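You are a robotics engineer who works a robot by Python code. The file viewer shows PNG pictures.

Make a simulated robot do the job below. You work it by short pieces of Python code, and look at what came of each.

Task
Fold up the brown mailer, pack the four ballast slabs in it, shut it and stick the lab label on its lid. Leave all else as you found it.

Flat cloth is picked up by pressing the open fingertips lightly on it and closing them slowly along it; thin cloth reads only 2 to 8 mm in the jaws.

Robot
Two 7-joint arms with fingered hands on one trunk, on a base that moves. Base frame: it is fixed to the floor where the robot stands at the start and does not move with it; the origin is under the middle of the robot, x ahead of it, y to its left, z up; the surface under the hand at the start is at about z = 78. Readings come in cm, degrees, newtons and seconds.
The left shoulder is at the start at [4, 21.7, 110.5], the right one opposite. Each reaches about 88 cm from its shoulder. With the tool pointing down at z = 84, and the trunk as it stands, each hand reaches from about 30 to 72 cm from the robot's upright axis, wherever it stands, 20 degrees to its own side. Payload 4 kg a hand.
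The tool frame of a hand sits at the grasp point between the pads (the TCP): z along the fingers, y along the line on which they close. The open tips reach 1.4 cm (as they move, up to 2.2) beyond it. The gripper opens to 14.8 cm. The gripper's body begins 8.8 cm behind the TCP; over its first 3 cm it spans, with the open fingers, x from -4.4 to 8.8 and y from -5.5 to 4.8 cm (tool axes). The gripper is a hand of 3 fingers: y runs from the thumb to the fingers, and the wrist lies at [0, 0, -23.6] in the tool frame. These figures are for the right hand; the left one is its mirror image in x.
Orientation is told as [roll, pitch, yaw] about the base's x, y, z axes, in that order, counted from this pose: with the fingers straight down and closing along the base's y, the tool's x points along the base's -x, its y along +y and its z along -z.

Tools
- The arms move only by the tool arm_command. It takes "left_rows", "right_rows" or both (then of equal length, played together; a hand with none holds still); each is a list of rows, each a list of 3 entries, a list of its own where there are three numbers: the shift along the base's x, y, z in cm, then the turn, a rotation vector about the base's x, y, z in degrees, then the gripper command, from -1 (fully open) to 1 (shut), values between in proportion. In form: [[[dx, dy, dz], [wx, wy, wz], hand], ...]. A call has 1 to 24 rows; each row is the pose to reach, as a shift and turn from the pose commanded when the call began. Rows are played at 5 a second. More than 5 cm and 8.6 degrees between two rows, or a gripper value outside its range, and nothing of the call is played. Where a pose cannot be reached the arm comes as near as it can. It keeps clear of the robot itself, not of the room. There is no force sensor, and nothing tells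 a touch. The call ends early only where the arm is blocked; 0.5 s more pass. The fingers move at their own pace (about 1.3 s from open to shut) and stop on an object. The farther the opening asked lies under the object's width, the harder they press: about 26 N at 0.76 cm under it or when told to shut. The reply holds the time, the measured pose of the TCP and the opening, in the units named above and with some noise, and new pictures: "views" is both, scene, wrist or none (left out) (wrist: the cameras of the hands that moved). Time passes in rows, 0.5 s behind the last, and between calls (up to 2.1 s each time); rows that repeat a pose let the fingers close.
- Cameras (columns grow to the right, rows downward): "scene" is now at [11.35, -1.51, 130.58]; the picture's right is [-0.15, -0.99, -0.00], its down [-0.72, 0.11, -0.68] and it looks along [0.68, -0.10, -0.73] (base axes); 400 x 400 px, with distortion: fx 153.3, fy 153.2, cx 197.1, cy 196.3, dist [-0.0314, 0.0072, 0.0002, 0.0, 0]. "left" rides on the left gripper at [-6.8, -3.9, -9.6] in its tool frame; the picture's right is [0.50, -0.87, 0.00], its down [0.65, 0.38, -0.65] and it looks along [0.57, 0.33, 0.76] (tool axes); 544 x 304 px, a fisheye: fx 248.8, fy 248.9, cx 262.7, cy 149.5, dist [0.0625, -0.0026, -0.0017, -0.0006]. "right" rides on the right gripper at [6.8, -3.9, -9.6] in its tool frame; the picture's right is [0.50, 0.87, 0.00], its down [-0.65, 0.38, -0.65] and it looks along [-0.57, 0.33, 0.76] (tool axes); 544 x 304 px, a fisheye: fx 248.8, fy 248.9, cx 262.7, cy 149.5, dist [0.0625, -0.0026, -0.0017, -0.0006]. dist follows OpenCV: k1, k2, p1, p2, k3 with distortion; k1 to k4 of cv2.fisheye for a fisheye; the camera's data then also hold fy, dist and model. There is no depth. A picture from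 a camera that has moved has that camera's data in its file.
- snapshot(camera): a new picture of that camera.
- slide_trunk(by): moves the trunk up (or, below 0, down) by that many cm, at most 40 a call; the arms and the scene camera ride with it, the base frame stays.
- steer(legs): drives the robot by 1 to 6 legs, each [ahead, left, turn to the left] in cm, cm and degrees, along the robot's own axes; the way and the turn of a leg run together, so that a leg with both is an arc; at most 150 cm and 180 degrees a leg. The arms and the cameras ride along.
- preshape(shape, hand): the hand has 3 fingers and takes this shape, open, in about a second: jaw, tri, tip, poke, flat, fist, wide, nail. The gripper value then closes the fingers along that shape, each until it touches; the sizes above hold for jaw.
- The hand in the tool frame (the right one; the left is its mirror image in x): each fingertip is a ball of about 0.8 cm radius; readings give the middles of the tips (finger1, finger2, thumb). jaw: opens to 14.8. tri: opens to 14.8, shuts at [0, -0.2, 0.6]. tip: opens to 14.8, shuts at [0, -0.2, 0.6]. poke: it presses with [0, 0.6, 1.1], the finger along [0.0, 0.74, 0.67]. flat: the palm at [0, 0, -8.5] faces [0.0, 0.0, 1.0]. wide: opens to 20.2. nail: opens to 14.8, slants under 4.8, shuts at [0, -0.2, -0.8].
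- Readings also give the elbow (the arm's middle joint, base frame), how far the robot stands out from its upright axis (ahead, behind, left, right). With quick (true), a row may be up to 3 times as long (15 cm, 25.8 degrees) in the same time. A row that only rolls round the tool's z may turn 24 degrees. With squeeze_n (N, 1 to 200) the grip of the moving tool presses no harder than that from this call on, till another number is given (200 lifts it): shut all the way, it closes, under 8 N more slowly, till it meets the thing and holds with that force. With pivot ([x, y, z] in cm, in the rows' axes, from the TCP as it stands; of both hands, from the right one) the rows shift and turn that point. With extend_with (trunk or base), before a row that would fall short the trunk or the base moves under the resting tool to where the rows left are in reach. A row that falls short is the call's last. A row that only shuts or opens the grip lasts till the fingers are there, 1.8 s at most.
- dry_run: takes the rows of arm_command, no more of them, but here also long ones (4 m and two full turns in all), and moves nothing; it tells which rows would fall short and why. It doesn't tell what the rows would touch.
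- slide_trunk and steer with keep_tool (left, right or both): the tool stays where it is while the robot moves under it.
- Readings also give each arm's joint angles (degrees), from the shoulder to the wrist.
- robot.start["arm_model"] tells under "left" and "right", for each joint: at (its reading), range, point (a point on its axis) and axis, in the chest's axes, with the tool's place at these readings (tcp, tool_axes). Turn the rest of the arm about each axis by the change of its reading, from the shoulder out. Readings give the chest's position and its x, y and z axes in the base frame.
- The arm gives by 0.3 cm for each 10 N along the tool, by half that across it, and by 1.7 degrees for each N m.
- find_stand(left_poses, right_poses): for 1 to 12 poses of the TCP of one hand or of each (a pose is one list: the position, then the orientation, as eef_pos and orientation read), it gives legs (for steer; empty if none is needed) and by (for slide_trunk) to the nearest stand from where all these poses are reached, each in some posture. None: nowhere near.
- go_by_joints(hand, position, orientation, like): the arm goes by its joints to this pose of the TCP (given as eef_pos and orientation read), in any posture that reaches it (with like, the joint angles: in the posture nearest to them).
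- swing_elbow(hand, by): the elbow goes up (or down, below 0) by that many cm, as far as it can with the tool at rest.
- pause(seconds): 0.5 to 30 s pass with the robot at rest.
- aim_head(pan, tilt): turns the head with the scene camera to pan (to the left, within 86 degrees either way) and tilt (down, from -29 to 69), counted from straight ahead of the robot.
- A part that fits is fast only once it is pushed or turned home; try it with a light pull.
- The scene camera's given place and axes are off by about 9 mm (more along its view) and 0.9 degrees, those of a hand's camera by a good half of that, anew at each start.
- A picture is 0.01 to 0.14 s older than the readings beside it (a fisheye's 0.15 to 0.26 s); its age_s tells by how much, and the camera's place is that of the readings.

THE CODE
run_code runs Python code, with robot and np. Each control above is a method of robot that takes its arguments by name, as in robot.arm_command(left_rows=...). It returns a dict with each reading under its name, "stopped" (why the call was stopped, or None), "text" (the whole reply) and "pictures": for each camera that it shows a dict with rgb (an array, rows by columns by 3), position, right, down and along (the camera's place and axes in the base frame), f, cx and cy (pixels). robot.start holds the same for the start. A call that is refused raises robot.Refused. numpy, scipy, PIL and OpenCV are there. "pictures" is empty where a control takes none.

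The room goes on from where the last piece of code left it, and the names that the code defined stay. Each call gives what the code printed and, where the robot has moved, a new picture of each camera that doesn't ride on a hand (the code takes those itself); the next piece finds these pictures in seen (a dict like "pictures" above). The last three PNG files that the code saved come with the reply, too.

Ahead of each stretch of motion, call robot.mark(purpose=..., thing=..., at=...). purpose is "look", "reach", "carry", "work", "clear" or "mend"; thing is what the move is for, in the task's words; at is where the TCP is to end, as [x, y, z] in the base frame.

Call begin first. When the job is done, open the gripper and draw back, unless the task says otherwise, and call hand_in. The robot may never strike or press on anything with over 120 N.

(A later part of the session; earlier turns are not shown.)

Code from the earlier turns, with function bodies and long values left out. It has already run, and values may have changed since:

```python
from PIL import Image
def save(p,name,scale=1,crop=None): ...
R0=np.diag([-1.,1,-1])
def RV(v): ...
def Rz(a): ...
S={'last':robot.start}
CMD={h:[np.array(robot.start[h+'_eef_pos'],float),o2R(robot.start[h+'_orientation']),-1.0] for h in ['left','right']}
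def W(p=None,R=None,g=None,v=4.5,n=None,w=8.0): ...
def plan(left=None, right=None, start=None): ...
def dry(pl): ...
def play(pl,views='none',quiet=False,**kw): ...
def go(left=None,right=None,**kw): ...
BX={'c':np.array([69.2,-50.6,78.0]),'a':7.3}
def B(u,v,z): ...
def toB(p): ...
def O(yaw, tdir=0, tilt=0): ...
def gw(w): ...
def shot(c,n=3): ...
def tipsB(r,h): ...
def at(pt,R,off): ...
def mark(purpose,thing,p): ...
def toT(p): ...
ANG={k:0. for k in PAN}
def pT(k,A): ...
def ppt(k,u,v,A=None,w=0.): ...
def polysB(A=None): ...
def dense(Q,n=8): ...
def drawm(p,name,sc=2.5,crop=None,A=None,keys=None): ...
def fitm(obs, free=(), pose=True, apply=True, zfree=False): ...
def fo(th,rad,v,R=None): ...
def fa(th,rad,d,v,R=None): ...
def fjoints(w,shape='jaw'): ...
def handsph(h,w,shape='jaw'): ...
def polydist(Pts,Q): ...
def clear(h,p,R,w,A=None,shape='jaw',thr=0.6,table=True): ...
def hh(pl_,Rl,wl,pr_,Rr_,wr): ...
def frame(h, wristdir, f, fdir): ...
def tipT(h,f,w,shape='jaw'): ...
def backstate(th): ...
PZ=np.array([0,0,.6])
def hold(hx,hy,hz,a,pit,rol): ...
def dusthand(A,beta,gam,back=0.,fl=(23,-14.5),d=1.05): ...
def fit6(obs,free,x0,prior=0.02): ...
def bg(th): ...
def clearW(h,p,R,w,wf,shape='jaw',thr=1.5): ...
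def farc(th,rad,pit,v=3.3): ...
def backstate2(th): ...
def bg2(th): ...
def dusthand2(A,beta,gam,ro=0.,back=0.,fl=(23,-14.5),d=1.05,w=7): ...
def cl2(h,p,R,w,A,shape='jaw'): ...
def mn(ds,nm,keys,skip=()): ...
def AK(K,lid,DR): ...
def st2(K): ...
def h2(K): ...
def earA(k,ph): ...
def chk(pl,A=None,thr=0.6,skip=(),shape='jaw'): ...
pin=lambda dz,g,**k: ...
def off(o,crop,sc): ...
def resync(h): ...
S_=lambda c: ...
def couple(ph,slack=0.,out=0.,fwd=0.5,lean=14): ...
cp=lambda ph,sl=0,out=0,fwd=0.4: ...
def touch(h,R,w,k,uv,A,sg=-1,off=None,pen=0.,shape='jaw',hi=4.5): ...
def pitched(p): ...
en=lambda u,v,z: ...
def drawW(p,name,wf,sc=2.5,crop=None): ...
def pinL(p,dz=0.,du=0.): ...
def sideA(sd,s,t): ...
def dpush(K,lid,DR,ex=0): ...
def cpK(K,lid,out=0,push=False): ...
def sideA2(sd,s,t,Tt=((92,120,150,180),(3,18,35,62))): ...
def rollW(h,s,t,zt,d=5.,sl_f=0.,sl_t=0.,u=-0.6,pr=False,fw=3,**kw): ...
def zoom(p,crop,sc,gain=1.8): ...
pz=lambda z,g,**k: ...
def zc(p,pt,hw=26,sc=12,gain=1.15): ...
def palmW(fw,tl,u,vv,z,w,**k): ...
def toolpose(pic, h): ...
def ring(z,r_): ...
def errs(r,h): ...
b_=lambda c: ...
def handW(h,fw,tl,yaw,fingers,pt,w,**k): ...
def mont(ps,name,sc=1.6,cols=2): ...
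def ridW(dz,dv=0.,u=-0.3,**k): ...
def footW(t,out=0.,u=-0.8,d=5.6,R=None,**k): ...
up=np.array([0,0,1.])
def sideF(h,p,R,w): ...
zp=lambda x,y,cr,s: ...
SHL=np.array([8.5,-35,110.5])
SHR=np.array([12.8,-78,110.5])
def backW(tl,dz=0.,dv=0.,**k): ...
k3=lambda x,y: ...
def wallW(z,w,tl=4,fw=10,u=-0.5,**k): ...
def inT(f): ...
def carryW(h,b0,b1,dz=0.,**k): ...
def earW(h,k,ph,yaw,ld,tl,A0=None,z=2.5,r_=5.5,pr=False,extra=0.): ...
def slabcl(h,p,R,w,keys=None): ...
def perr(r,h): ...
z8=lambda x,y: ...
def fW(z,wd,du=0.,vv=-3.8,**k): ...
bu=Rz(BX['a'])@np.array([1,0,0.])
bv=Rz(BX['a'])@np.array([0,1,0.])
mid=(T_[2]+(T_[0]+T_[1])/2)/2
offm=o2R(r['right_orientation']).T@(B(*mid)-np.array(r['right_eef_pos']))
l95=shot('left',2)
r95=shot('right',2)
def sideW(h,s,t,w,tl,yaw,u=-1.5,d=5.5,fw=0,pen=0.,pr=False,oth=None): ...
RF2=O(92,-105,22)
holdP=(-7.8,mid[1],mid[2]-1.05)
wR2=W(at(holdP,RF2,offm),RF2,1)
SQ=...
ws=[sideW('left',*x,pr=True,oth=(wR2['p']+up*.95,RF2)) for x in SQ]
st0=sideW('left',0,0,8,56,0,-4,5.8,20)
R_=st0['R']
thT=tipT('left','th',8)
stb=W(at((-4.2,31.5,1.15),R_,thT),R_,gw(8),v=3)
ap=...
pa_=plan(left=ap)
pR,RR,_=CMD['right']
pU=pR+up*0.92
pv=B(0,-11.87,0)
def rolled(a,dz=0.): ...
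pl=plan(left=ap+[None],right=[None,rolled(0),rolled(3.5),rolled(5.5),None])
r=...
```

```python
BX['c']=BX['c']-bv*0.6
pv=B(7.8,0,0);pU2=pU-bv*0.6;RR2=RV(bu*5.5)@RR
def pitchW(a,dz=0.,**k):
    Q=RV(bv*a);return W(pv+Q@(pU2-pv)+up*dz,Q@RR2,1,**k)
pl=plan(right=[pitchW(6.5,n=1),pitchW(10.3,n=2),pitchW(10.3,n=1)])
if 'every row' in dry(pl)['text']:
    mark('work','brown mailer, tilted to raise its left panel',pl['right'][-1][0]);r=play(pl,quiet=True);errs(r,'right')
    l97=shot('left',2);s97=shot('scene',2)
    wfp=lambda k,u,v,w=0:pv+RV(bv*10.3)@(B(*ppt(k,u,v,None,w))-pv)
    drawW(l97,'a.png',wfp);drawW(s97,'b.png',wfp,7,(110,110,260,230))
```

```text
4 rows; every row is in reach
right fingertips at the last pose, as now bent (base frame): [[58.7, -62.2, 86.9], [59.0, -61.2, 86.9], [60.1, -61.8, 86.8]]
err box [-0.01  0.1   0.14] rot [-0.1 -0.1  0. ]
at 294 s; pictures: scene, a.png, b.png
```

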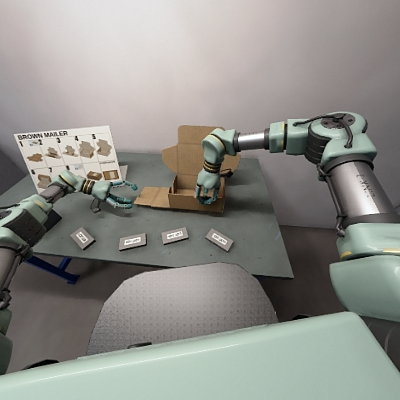

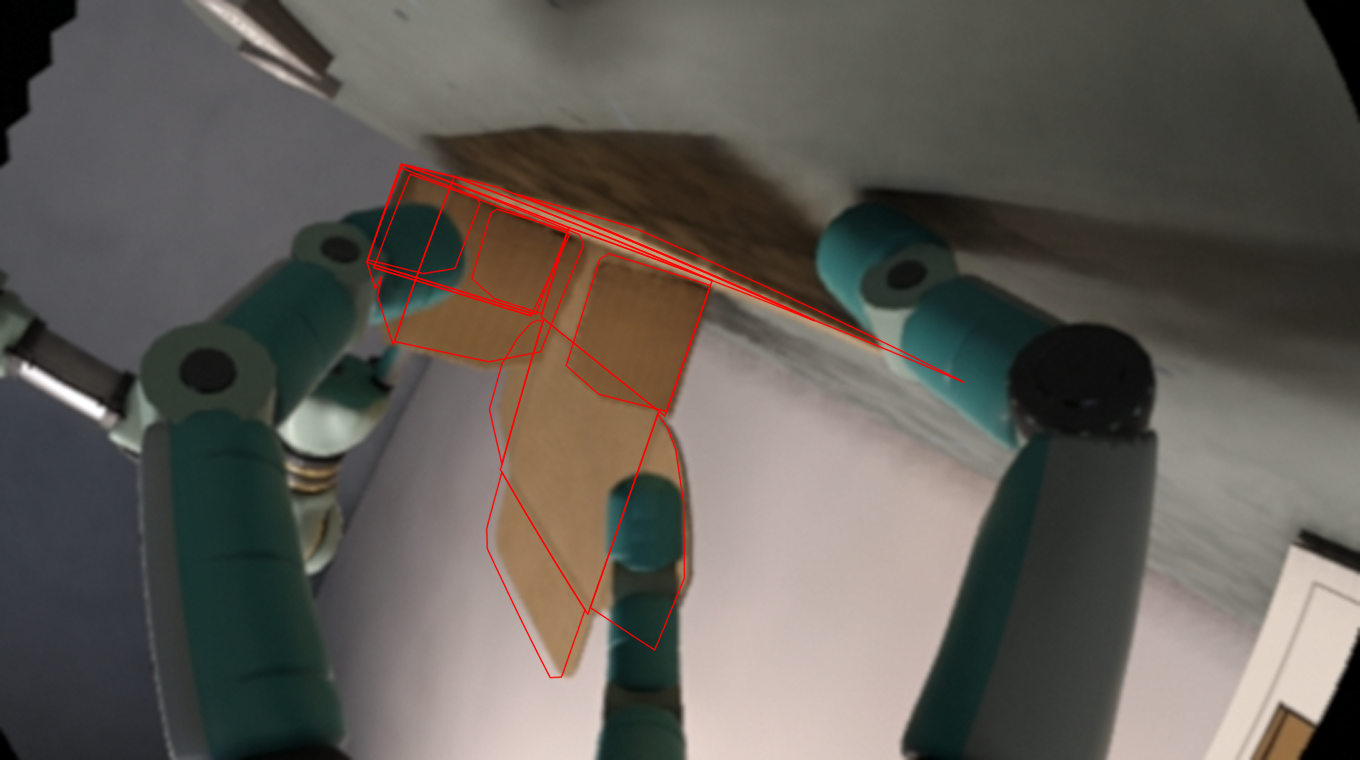

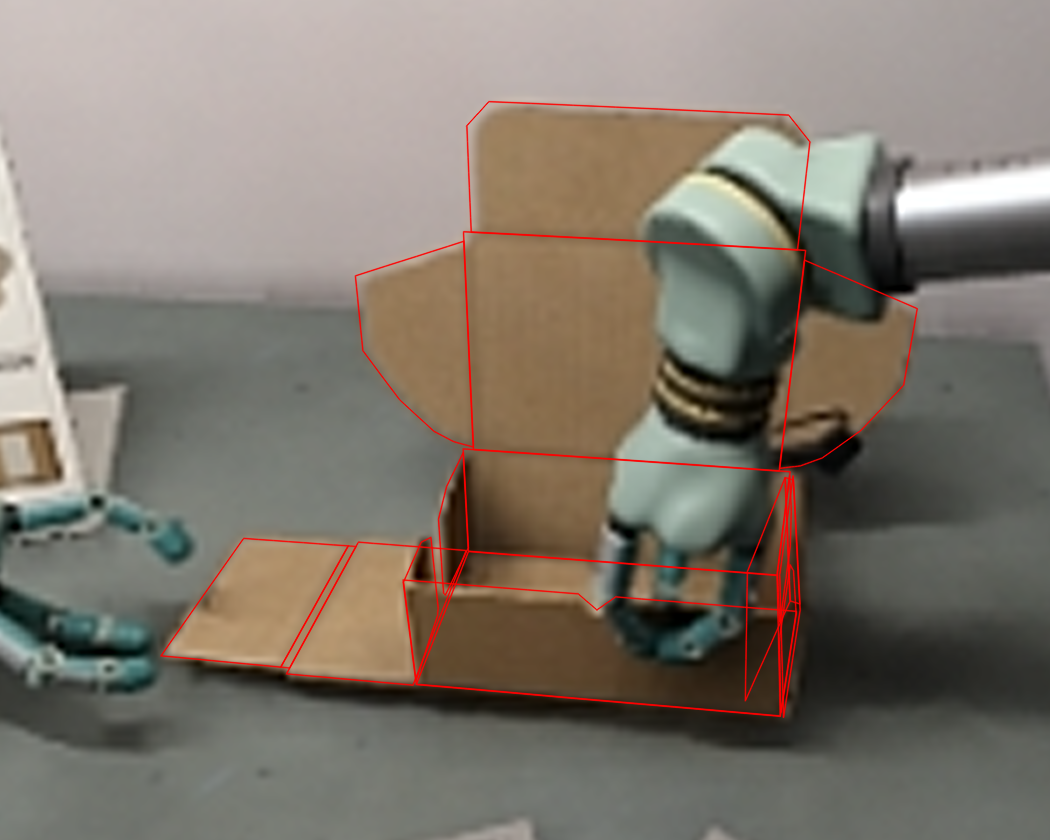

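```python
t1=W(at((-5.4,30.2,1.0),R_,thT),R_,gw(8),v=1.5);t2=W(at((-5.3,26.8,1.0),R_,thT),R_,gw(8),v=1.2)
print(clearW('left',t2['p'],R_,8,wfp,thr=1.0))
mark('reach','under the end of the left side panel',t2['p']);r=go(left=[t1,t2],quiet=True);errs(r,'left');print(np.round(tipsB(r,'left'),2))
l98=shot('left',2);drawW(l98,'a.png',wfp)
```

```text
{'table:thtip': 0.2, 'table:thL1': 0.3, 'IL:thL1': 0.5, 'IL:thL2': 0.7, 'table:thL2': 0.7, 'IL:thtip': 0.8}
err box [ 0.04 -0.04 -0.1 ] rot [-0.6 -0.   0.1]
[[-11.19  22.78   5.13]
 [ -3.46  22.87   7.98]
 [ -5.31  26.69   0.96]]
at 296 s; pictures: scene, a.png
```

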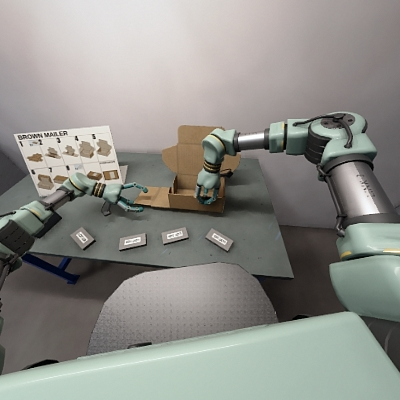

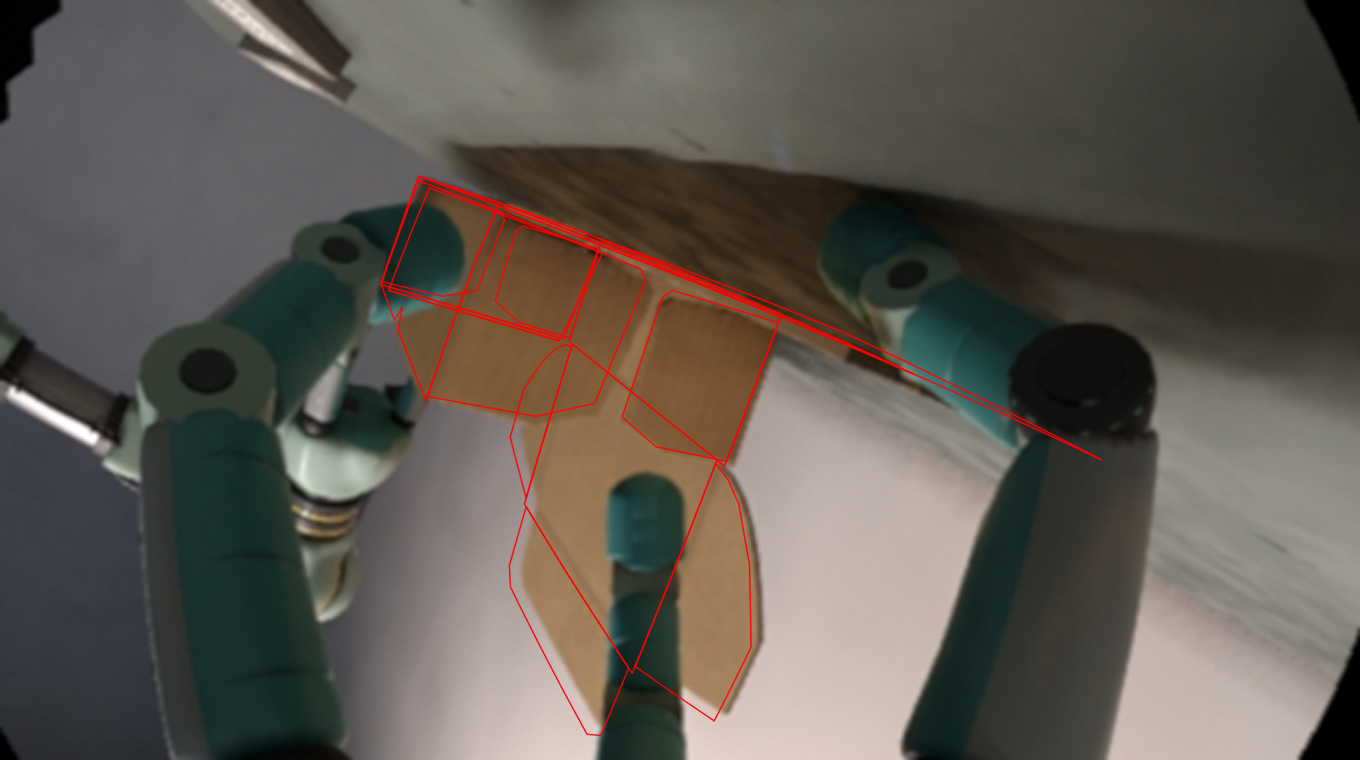

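```python
wR2=W(at(holdP,RF2,offm),RF2,1,n=3)
pl=plan(right=[pitchW(5,n=2),pitchW(0,n=2),pitchW(0,-0.9,n=2),wR2,W(n=1)]);chk({'right':pl['right'][-1:]},thr=2.5,skip=('F:',))
if 'every row' in dry(pl)['text']:
    mark('work','brown mailer, held down for its left side',pl['right'][-1][0]);r=play(pl,quiet=True);errs(r,'right');print(np.round(tipsB(r,'right'),2))
    l99=shot('left',3);r99=shot('right',3);s99=shot('scene',3);A_=sideA('L',5,2)
    drawm(l99,'a.png',A=A_);drawm(r99,'b.png',A=A_);drawm(s99,'c.png',7,(110,110,260,230),A=A_)
```

```text
10 rows; every row is in reach
right fingertips at the last pose, as now bent (base frame): [[57.5, -61.9, 83.0], [57.7, -61.0, 83.2], [58.8, -61.7, 83.3]]
err box [0.   0.15 0.89] rot [-0.1 -0.3  0.1]
[[-8.5  -4.21  5.89]
 [-8.54 -3.32  6.01]
 [-7.27 -3.88  6.11]]
at 299 s; pictures: scene, a.png, b.png, c.png
```

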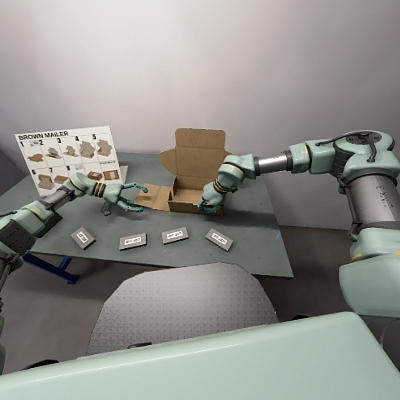

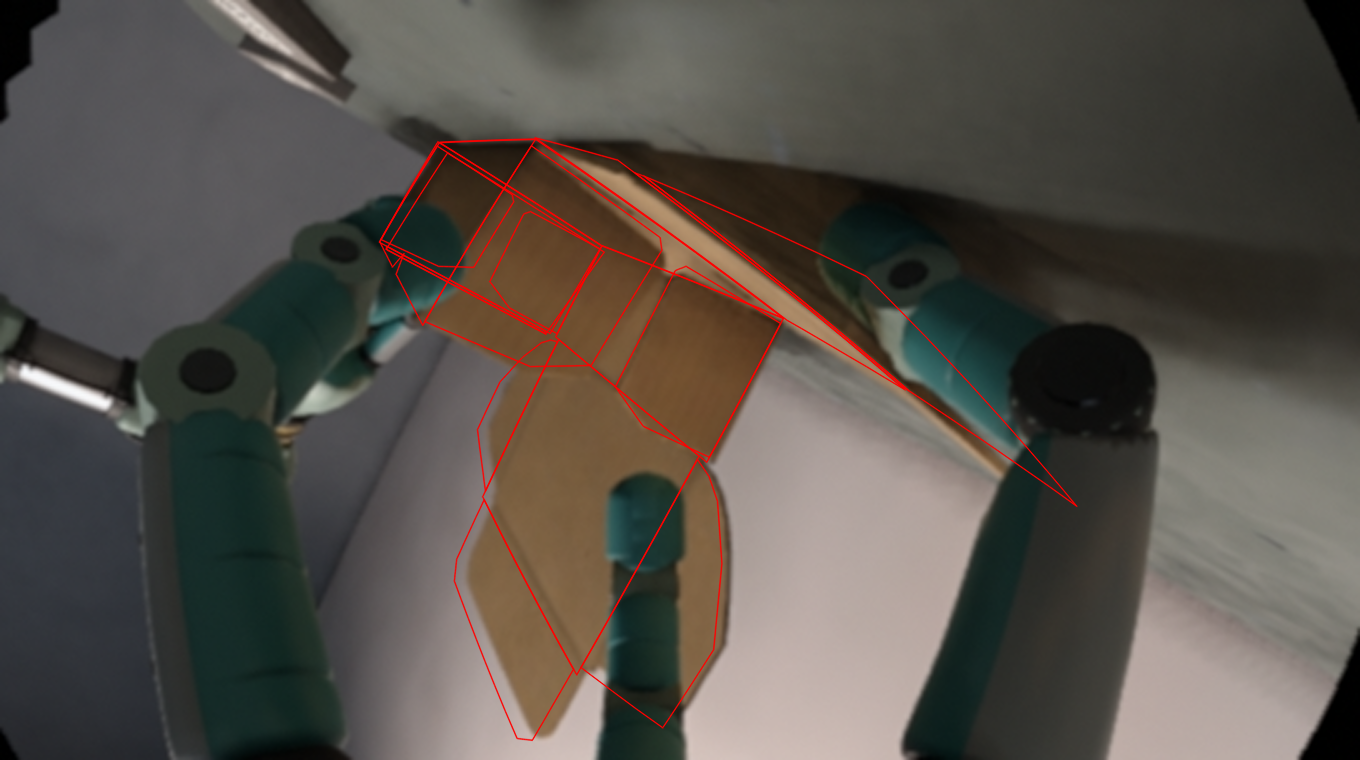

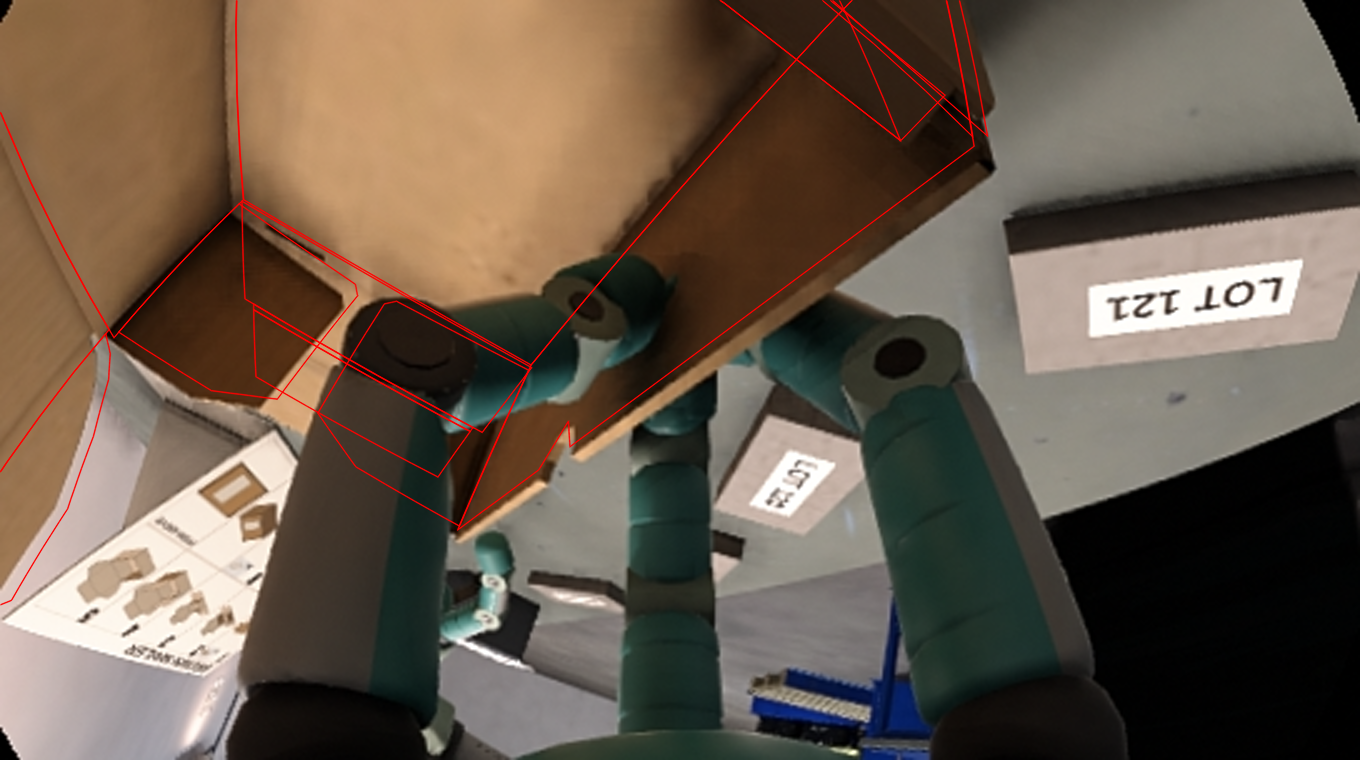

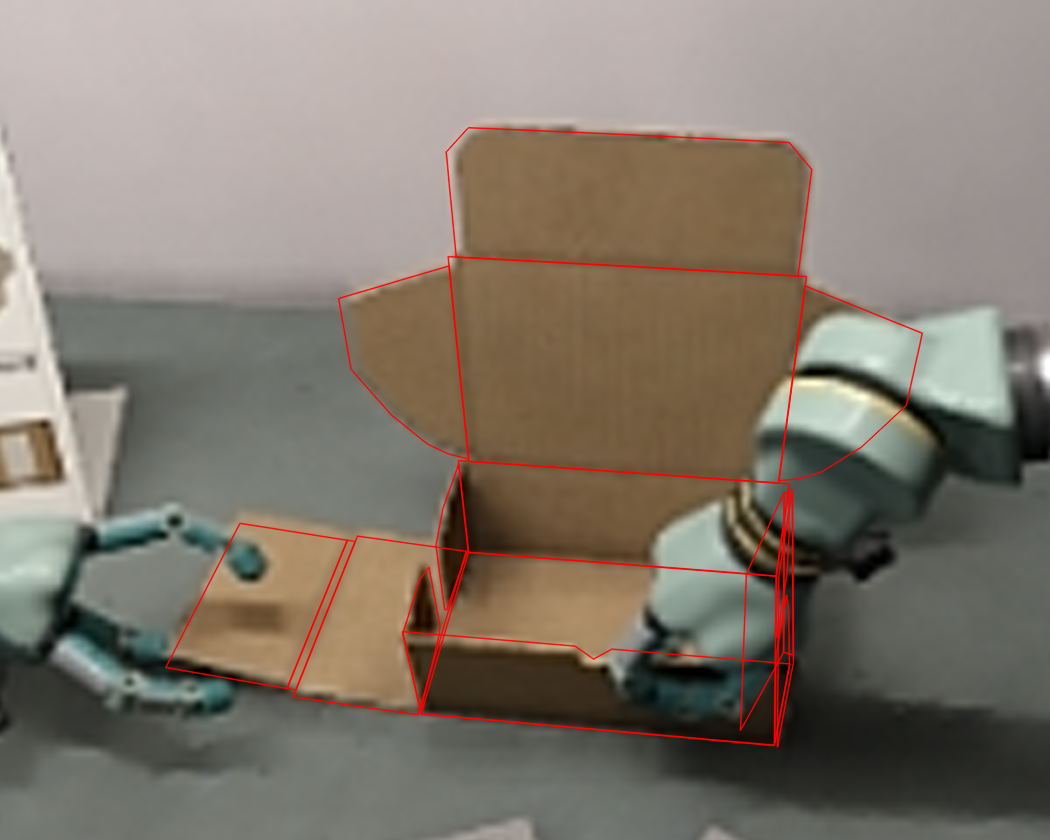

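```python
Image.fromarray(zoom(l99,(140,40,330,210),6,1.5)).save('b.png');save(r99,'a.png',2.5)
```

```text
at 299 s; pictures: b.png, a.png
```

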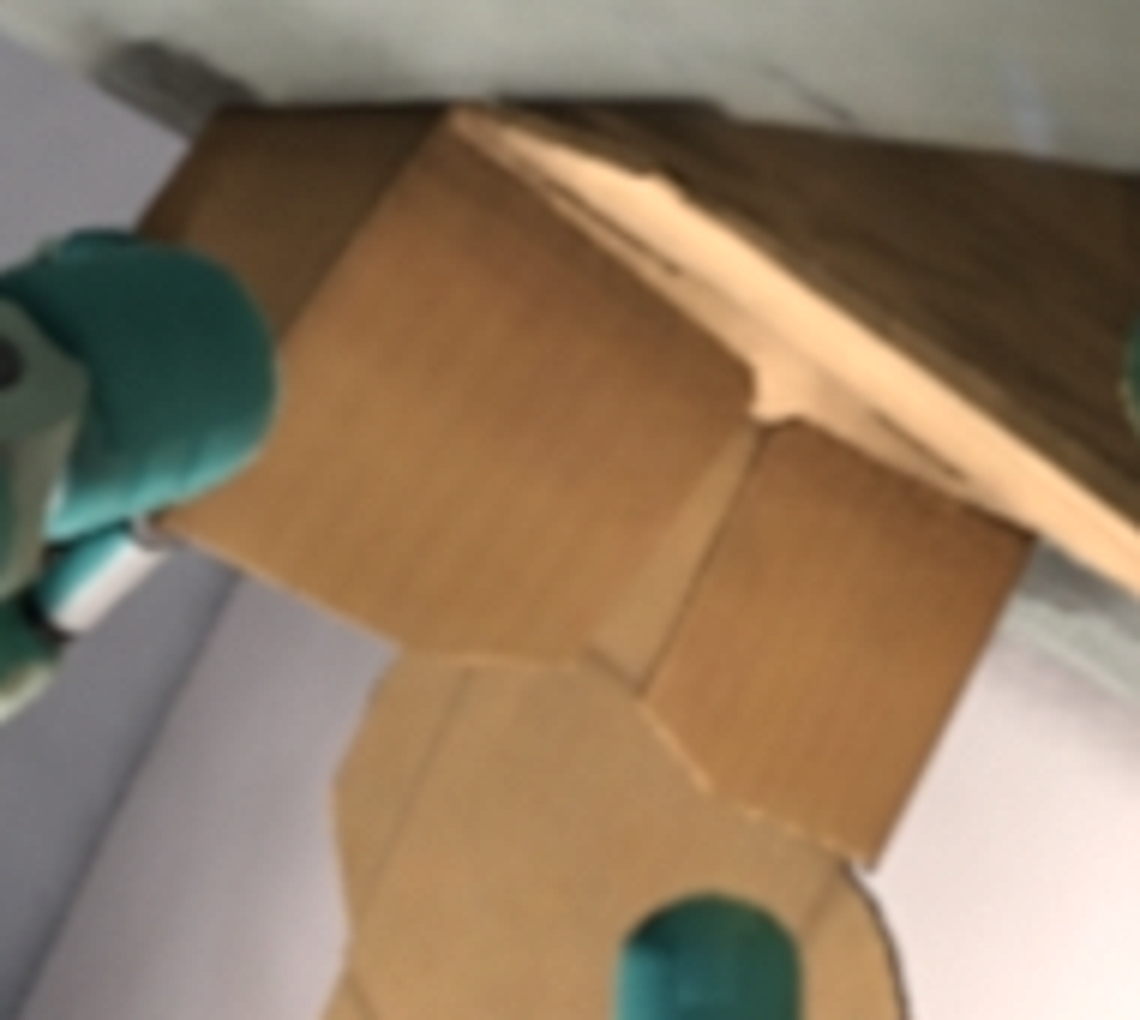

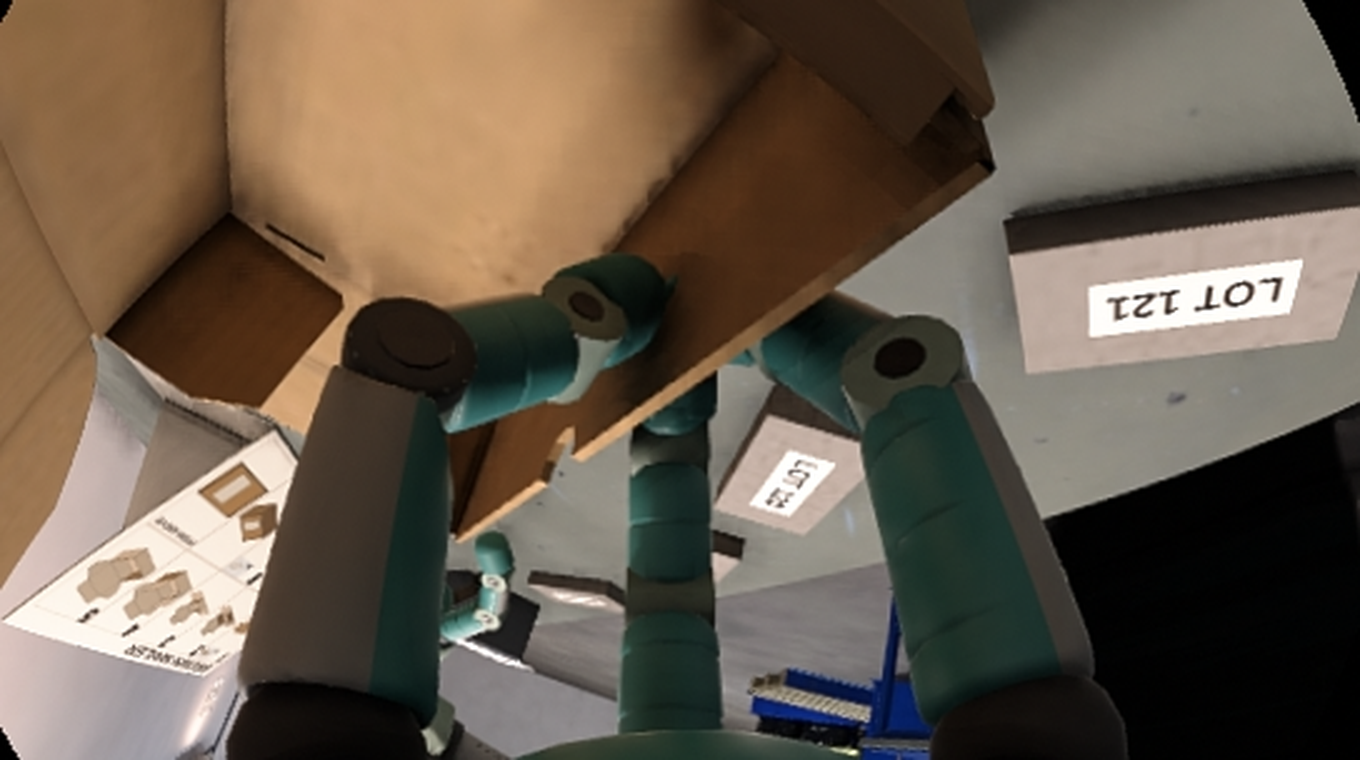

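```python
z6=lambda x,y:zp(x,y,(140,40),6)
o99=[(l99,2.5,[('F',-7.7,11.55,z6(452,115)),('F',-7.7,-11.55,z6(220,108)),('F',-15.97,11.55,z6(152,522)),('FEL',-15.45,16.3,z6(402,650)),('FEL',-14.2,18.7,z6(578,662)),('FEL',-8.4,18.7,z6(752,412)),('FEL',-8.0,18.3,z6(752,375)),('KEL',8.4,18.7,z6(765,432)),('KEL',8.0,18.3,z6(803,418)),('KEL',14.2,18.7,z6(641,700)),('KEL',15.45,16.3,z6(712,795)),('K',16.1,11.55,z6(872,868)),('K',7.7,11.55,z6(1035,540)),('SL',-7.8,20.1,z6(655,177))]),
(r99,2.5,[('base',7.7,11.55,(231,212)),('base',5.64,11.18,(267,227)),('base',2.45,11.18,(325,259)),('K',16.1,11.55,(104,338)),('KEL',14.2,18.7,(259,407)),('KEL',8.4,18.7,(342,301)),('F',-15.97,-1.1,(577,457)),('F',-15.97,1.1,(545,485)),('F',-15.97,11.55,(457,540)),('F',-15.97,-11.55,(988,163))])]
ANG.update(SL=5,TL=1,IL=1)
q,wf=fit6(o99,['F','K','KEL','FEL','SL'],[66.5,-58.8,78.1,-8.5,0,0])
fitm(o99,['F','K','KEL','FEL','SL']);print([np.round(ppt(*x),2) for x in (('FEL',-15.45,16.3),('FEL',-15.8,11.55),('KEL',15.45,16.3),('KEL',15.8,11.55),('FEL',-8,18.3),('KEL',8,18.3))])
```

```text
[ 66.8  -58.69  78.18  -8.46  -0.2   -0.64] {'F': 85.5, 'K': 84.6, 'KEL': 90.8, 'FEL': 83.1, 'SL': 4.1} [-0.2  0.3  0.3 -0.3 -0.1  4.1  1.2  3.2 -2.8  2.8 -0.1 -0.9 -0.6  0.   1.6  0.8 -0.4  1.4 -0.9  2.3 -1.1  1.7 -1.7  3.3  1.3  0.6 -0.4 -0.3  1.3
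 -3.5  1.2 -3.   1.4 -2.2 -1.1  0.3  1.1 -2.   1.6 -0.7  0.2 -0.3  0.  -2.4  1.5 -0.8 -0.4  0.3 -0.1 -0.   0.  -0.1 -0. ]
pose [ 66.96 -58.85] -7.75 {'F': 84.4, 'K': 84.4, 'KEL': 91.2, 'FEL': 82.3, 'SL': 6.0} dz [0.1  0.39] res [ 0.3 -1.   1.3  1.  -0.2  1.7  0.9  1.7 -3.   1.8  0.1 -1.6 -0.4 -0.8  2.1 -0.7 -0.  -0.1  0.2  0.9  0.2  0.4 -0.   2.2  2.1 -0.9 -2.8 -0.8  0.7
 -3.5  0.5 -3.1  0.7 -2.4 -1.9  0.5 -0.2 -1.9  0.8 -1.  -1.5  2.2 -1.1 -0.2  2.1  0.3  0.3  0.3]
[array([-3.77, 12.18,  8.47]), array([-8.49, 11.55,  8.36]), array([ 3.73, 11.45,  8.48]), array([ 8.49, 11.55,  8.36]), array([-1.07, 12.45,  1.25]), array([ 1.01, 11.41,  1.26])]
at 299 s; pictures: none, as the robot has not moved
```

```python
BX['c']=np.array([66.85,-58.75,78.]);BX['a']=-8.2;ANG.update(F=88,K=84.5)
bu=Rz(BX['a'])@np.array([1,0,0.]);bv=Rz(BX['a'])@np.array([0,1,0.])
SQ[0]=(8,4,8,56,0,-4.6,5.8,19)
ws=[sideW('left',*x) for x in SQ];pR,RR,_=CMD['right']
pl=plan(left=ws[:7],right=[W(pR+bu*0.33,RR,1)]);print(np.round(toB(pl['left'][0][0]),1),np.round(toB(CMD['left'][0]),1))
if 'every row' in dry(pl)['text']:
    mark('work','left side wall of the brown mailer',ws[6]['p']);r=play(plan(left=ws[:4],right=[W(pR+bu*0.33,RR,1)]),quiet=True);errs(r,'left');errs(r,'right')
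    if perr(r,'left')<0.6: r=play(plan(left=ws[4:7]+[W(n=1)]),quiet=True);errs(r,'left');errs(r,'right')
    l100=shot('left',3);r100=shot('right',3);s100=shot('scene',3);A_=sideA('L',90,27)
    drawm(l100,'a.png',A=A_);drawm(r100,'b.png',A=A_);drawm(s100,'c.png',7,(110,110,260,230),A=A_)
```

```text
[-6.  24.3  5.9] [-7.  24.6  5.1]
13 rows; every row is in reach
left fingertips at the last pose, as now bent (base frame): [[61.4, -51.2, 96.1], [69.4, -52.4, 97.5], [67.0, -48.0, 90.9]]
right fingertips at the last pose, as now bent (base frame): [[57.8, -61.9, 83.0], [57.9, -61.1, 83.2], [59.1, -61.7, 83.3]]
err box [0.06 0.05 0.17] rot [-0.4  0.1  0. ]
err box [-0.02  0.11  0.83] rot [ 0.2 -0.2  0.3]
err box [ 0.06 -0.12  0.17] rot [-0.1  0.1 -0.1]
err box [-0.04  0.11  0.83] rot [ 0.2 -0.2  0.3]
at 302 s; pictures: scene, a.png, b.png, c.png
```

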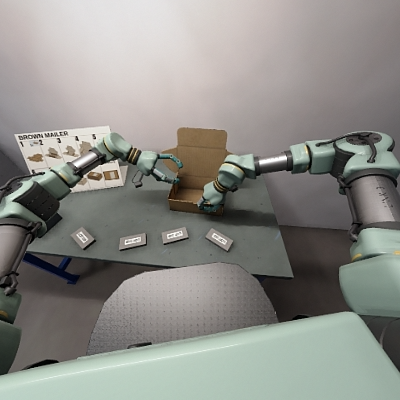

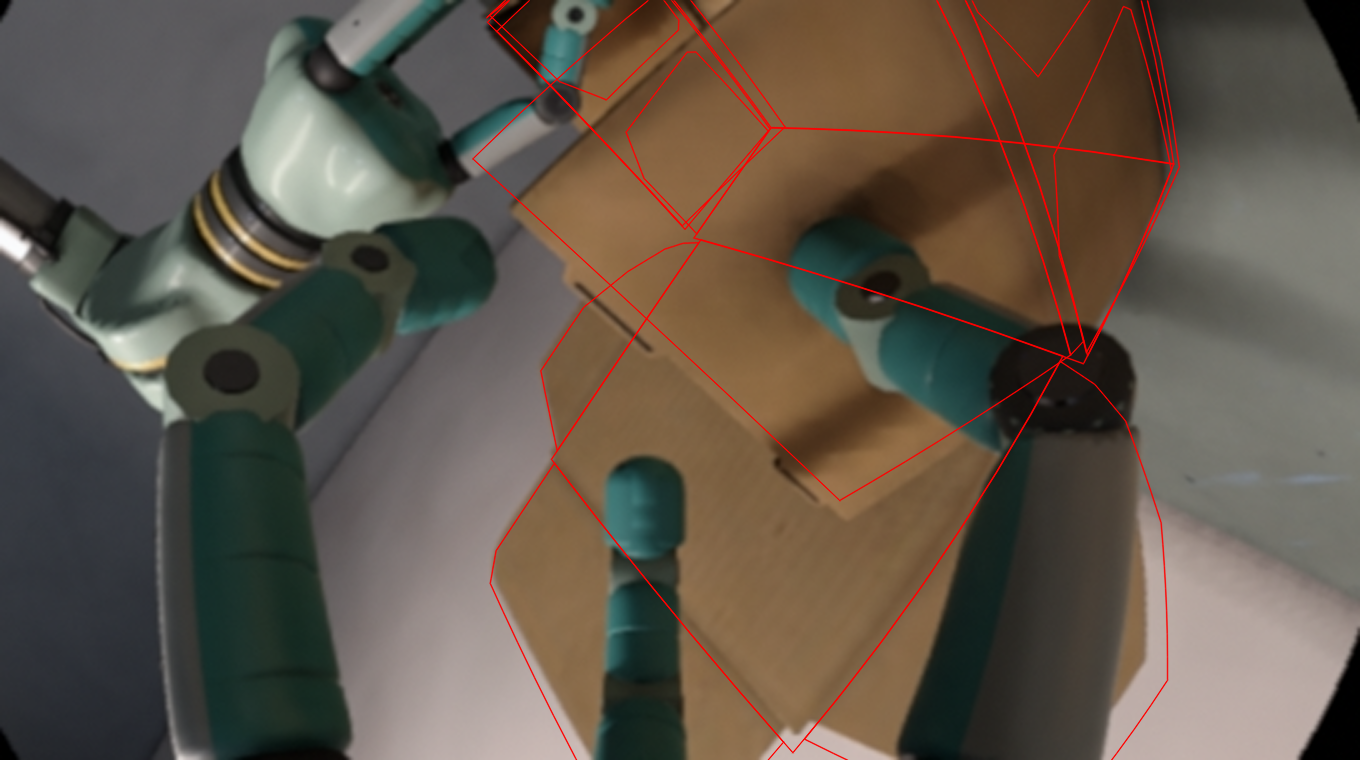

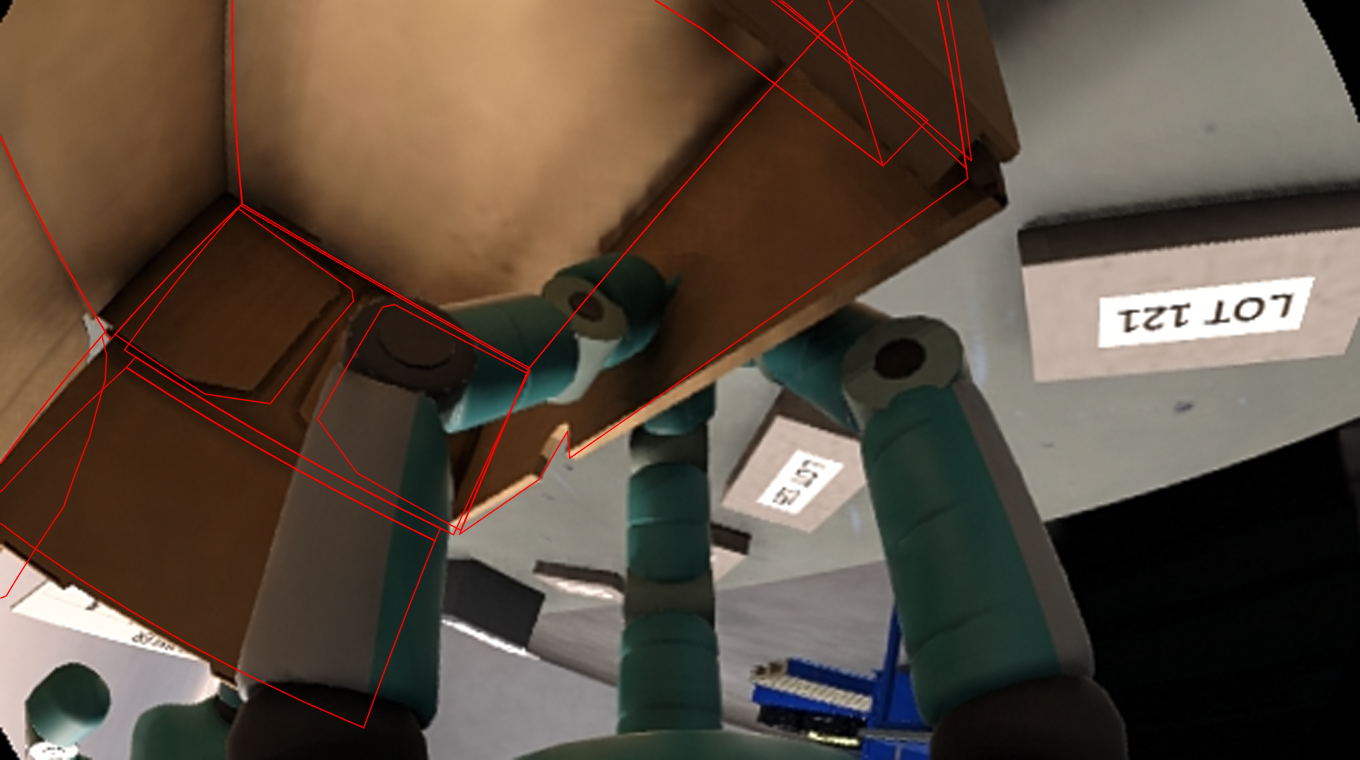

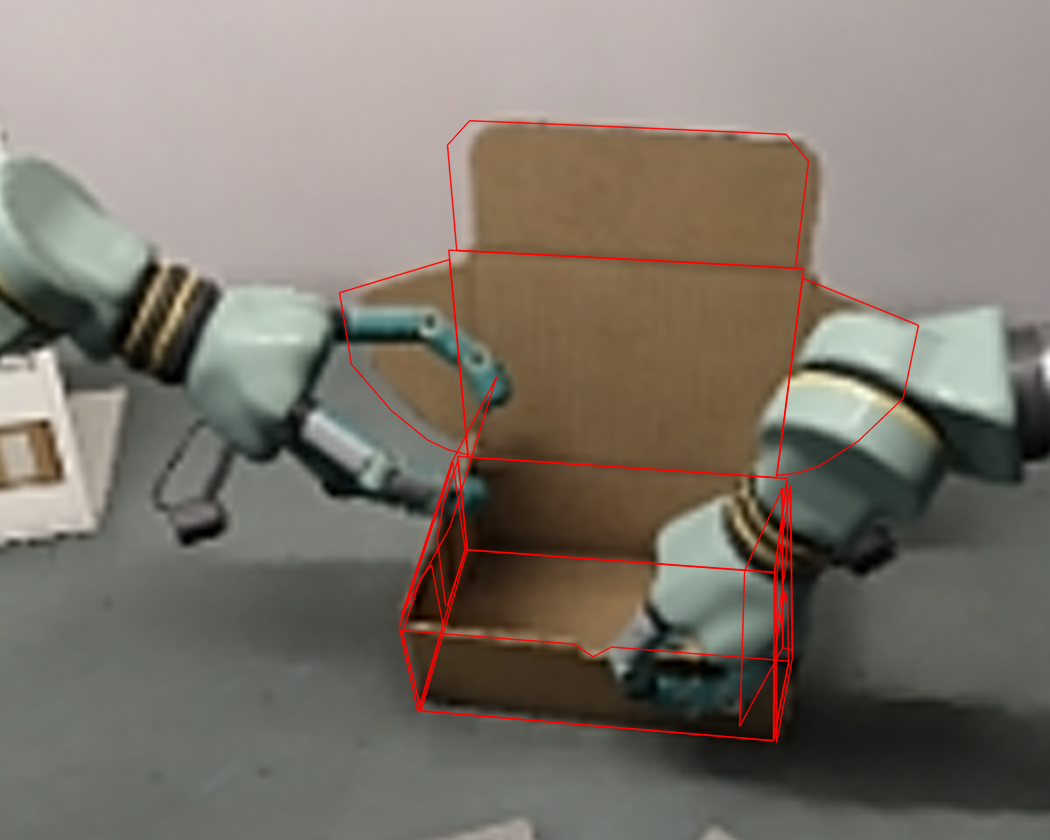

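```python
save(l100,'a.png',2.5);Image.fromarray(zoom(r100,(0,60,220,290),6,1.9)).save('b.png')
```

```text
at 302 s; pictures: a.png, b.png
```

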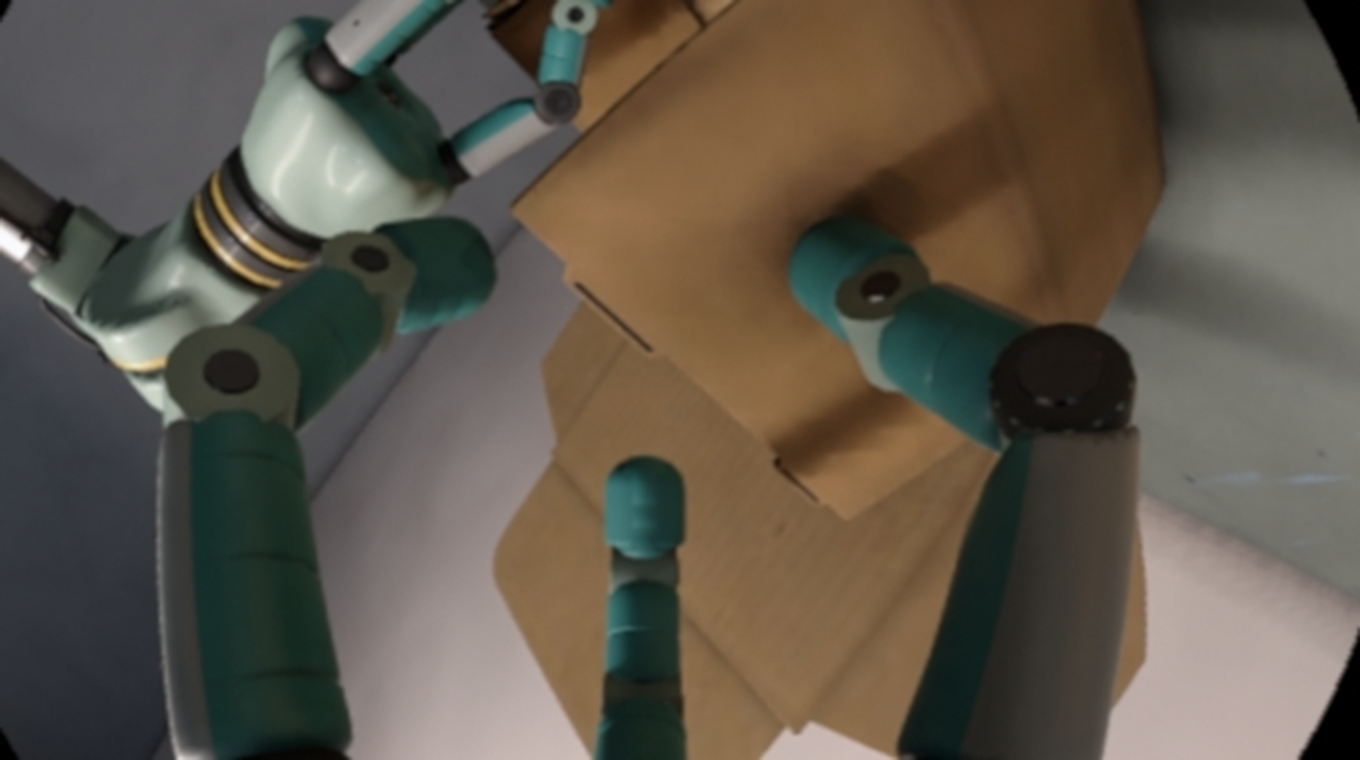

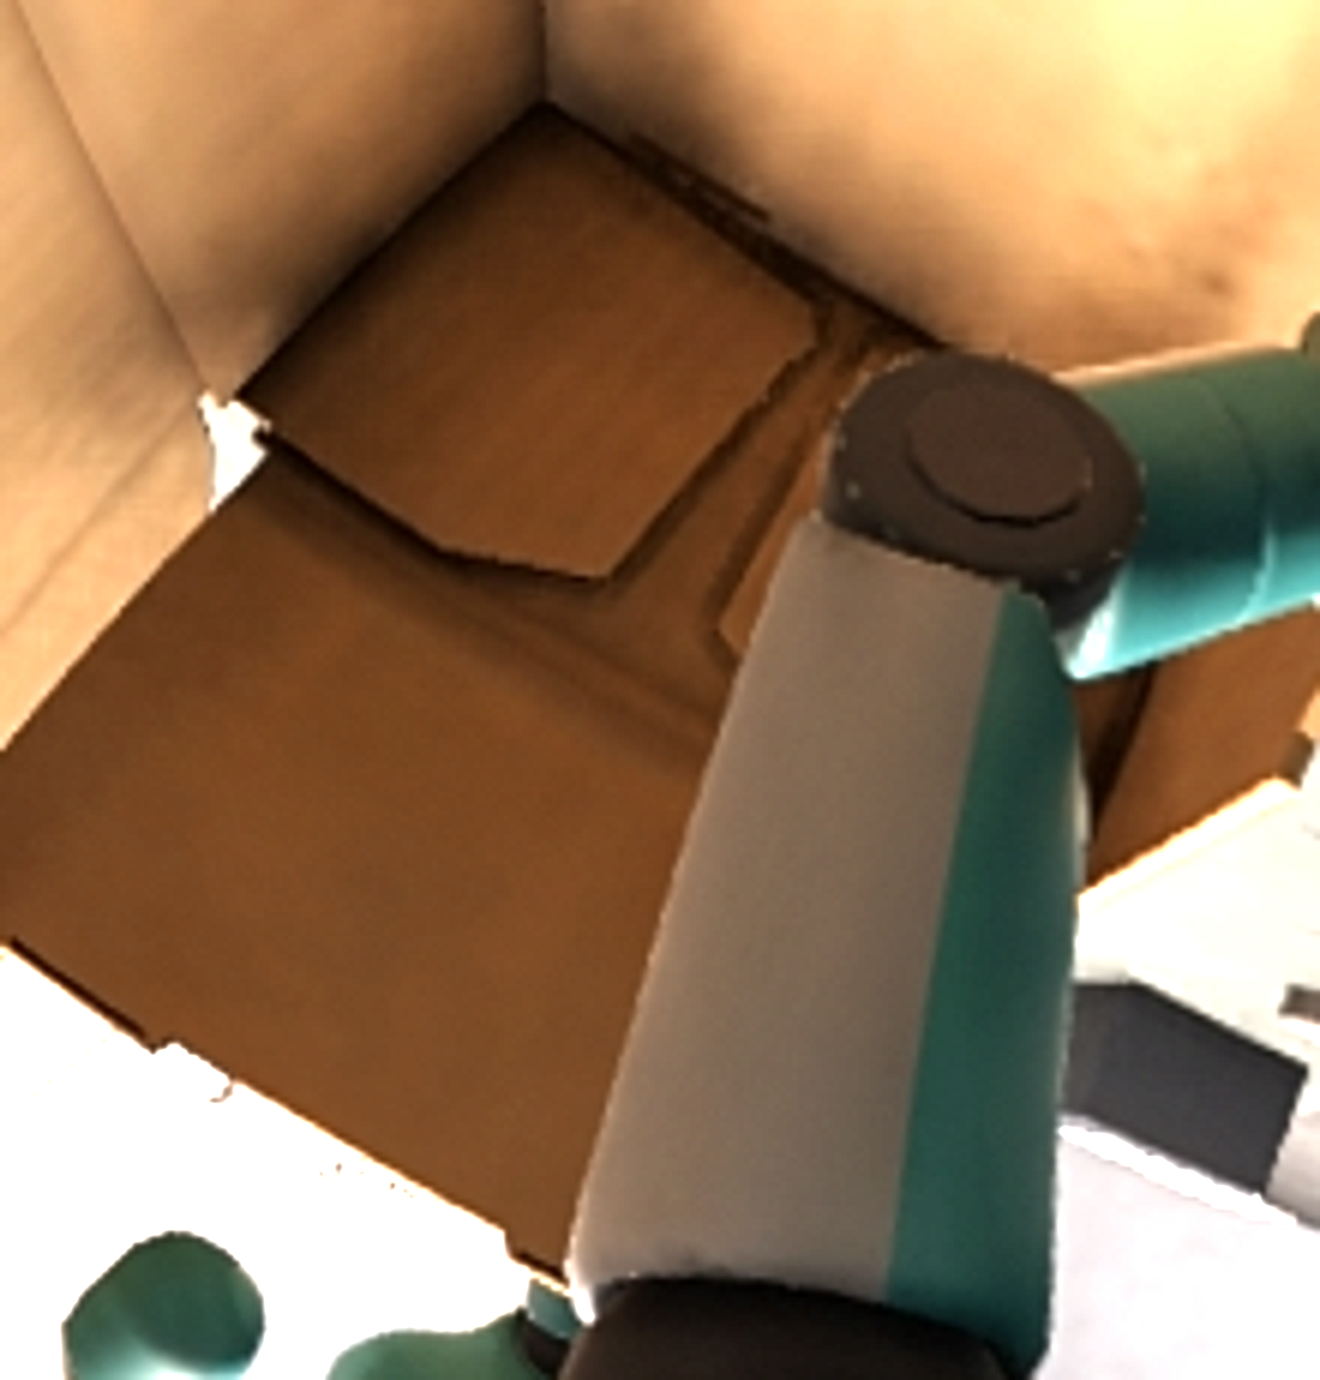

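```python
z6=lambda x,y:zp(x,y,(0,60),6)
ANG.update(SL=90,TL=10,IL=10,FEL=90,KEL=91)
o100=[(l100,2.5,[('IL',-7.13,28.9,(513,208)),('IL',7.13,28.9,(848,520)),('SL',7.8,11.75,(1164,182)),('lid',31.2,10.8,(795,733)),('lid',31.2,-10.8,(553,456))]),
(r100,2.5,[('base',7.7,11.55,z6(545,103)),('K',16.1,11.55,z6(230,403)),('SL',7.8,20.1,z6(258,436)),('KEL',15.45,16.3,z6(440,550)),('KEL',14.2,18.7,z6(608,577)),('KEL',8.4,18.7,z6(815,335)),('F',-15.97,-1.1,(568,456)),('F',-15.97,1.1,(535,478)),('F',-15.97,-11.55,(1000,200)),('IL',2.45,28.9,z6(170,1045)),('IL',-2.45,28.9,z6(503,1236))])]
fitm(o100,['F','K','KEL','SL','IL','lid']);print(np.round(tipsB(r,'left'),2),np.round(ppt('KEL',15.45,16.3),2))
```

```text
pose [ 67.18 -59.24] -10.67 {'F': 85.7, 'K': 85.0, 'KEL': 87.2, 'SL': 88.7, 'IL': 12.2, 'lid': -2.7} dz [-0.05  0.02] res [-2.8 -1.1  0.5  0.7 -1.  -0.4  0.6  0.9 -0.3 -0.7 -0.8 -3.5 -2.6  1.4 -1.6  0.4  1.2  0.1 -0.4  0.1 -1.4 -0.5  0.5  0.   0.1 -0.9 -0.3  0.1  0.9
  0.3 -2.5 -1.1]
[[-6.74  6.93 18.2 ]
 [ 0.61  7.26 19.41]
 [-2.3  10.73 13.55]] [ 3.65 11.79  8.43]
at 302 s; pictures: none, as the robot has not moved
```

```python
bu=Rz(BX['a'])@np.array([1,0,0.]);bv=Rz(BX['a'])@np.array([0,1,0.]);ANG['F']=88
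SQ2=[(90,48,3,50,0,-2.2,4.2,9),(90,70,0,38,0,-2.0,4.4,8),(90,92,0,24,0,-2.0,5.0,7),(90,114,0,9,0,-1.8,5.7,6),(90,136,0,-6,0,-1.6,6.3,5),(90,150,0,-15,0,-1.5,6.3,5),(90,162,0,-22,0,-1.5,6.3,5)]
pR,RR,_=CMD['right']
ws=[sideW('left',*x,pr=True,oth=(pR+up*.85,RR)) for x in SQ2]
if 'every row' in dry(plan(left=ws))['text']:
    mark('work','left inner side panel of the brown mailer',ws[-1]['p']);r=play(plan(left=ws[:3],right=[W(pR+bu*0.2-up*0.1,RR,1)]),quiet=True);errs(r,'left');errs(r,'right')
    l101=shot('left',3);r101=shot('right',3);A_=sideA('L',90,90)
    drawm(l101,'a.png',A=A_,keys=['SL','TL','IL','F','K']);drawm(r101,'b.png',A=A_,keys=['SL','TL','IL','F','K'])
```

```text
90 48 [-2.2  9.  12.7] thtip 0.93 (7.8, 'lid:f2L2') (6.2, 'F:thL1') (11.9, 'table:thL1') (2.6, 'TL:thL1') (0.2, 'IL:f1tip') 10.2 58.8
90 70 [-2.   7.7 11.7] thtip 1.17 (7.6, 'lid:f2L2') (5.1, 'F:f1L1') (10.5, 'table:thtip') (1.5, 'TL:thL1')  10.6 58.3
90 92 [-2.   6.3 10.2] thtip 1.27 (7.4, 'lid:f2L2') (4.0, 'F:f1L1') (9.0, 'table:thtip') (1.5, 'TL:thL2')  8.6 57.6
90 114 [-1.8  5.5  7.9] thtip 1.36 (6.7, 'lid:f2L2') (2.8, 'F:f1L2') (7.0, 'table:thtip') (1.5, 'TL:thL2')  6.7 58.0
90 136 [-1.6  5.8  5.3] thtip 1.44 (6.0, 'K:f2L2') (1.6, 'F:f1L2') (4.4, 'table:f1tip') (1.2, 'TL:thL2')  5.7 59.3
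90 150 [-1.5  6.6  4.1] thL1 1.59 (5.7, 'K:f2L2') (1.6, 'F:f1L3') (3.2, 'table:f1tip') (0.8, 'TL:thL2')  3.9 60.2
90 162 [-1.5  7.5  3.3] thL1 1.84 (5.5, 'K:f2L2') (1.6, 'F:f1L3') (2.3, 'table:f1tip') (0.6, 'TL:thL2')  2.2 60.9
13 rows; every row is in reach
left fingertips at the last pose, as now bent (base frame): [[63.2, -53.0, 80.2], [70.4, -54.4, 80.8], [67.7, -47.8, 82.9]]
err box [ 0.04 -0.21  0.13] rot [-0.2 -0.1 -0.1]
err box [-0.02  0.05  0.81] rot [ 0.3 -0.2  0.3]
at 305 s; pictures: scene, a.png, b.png
```

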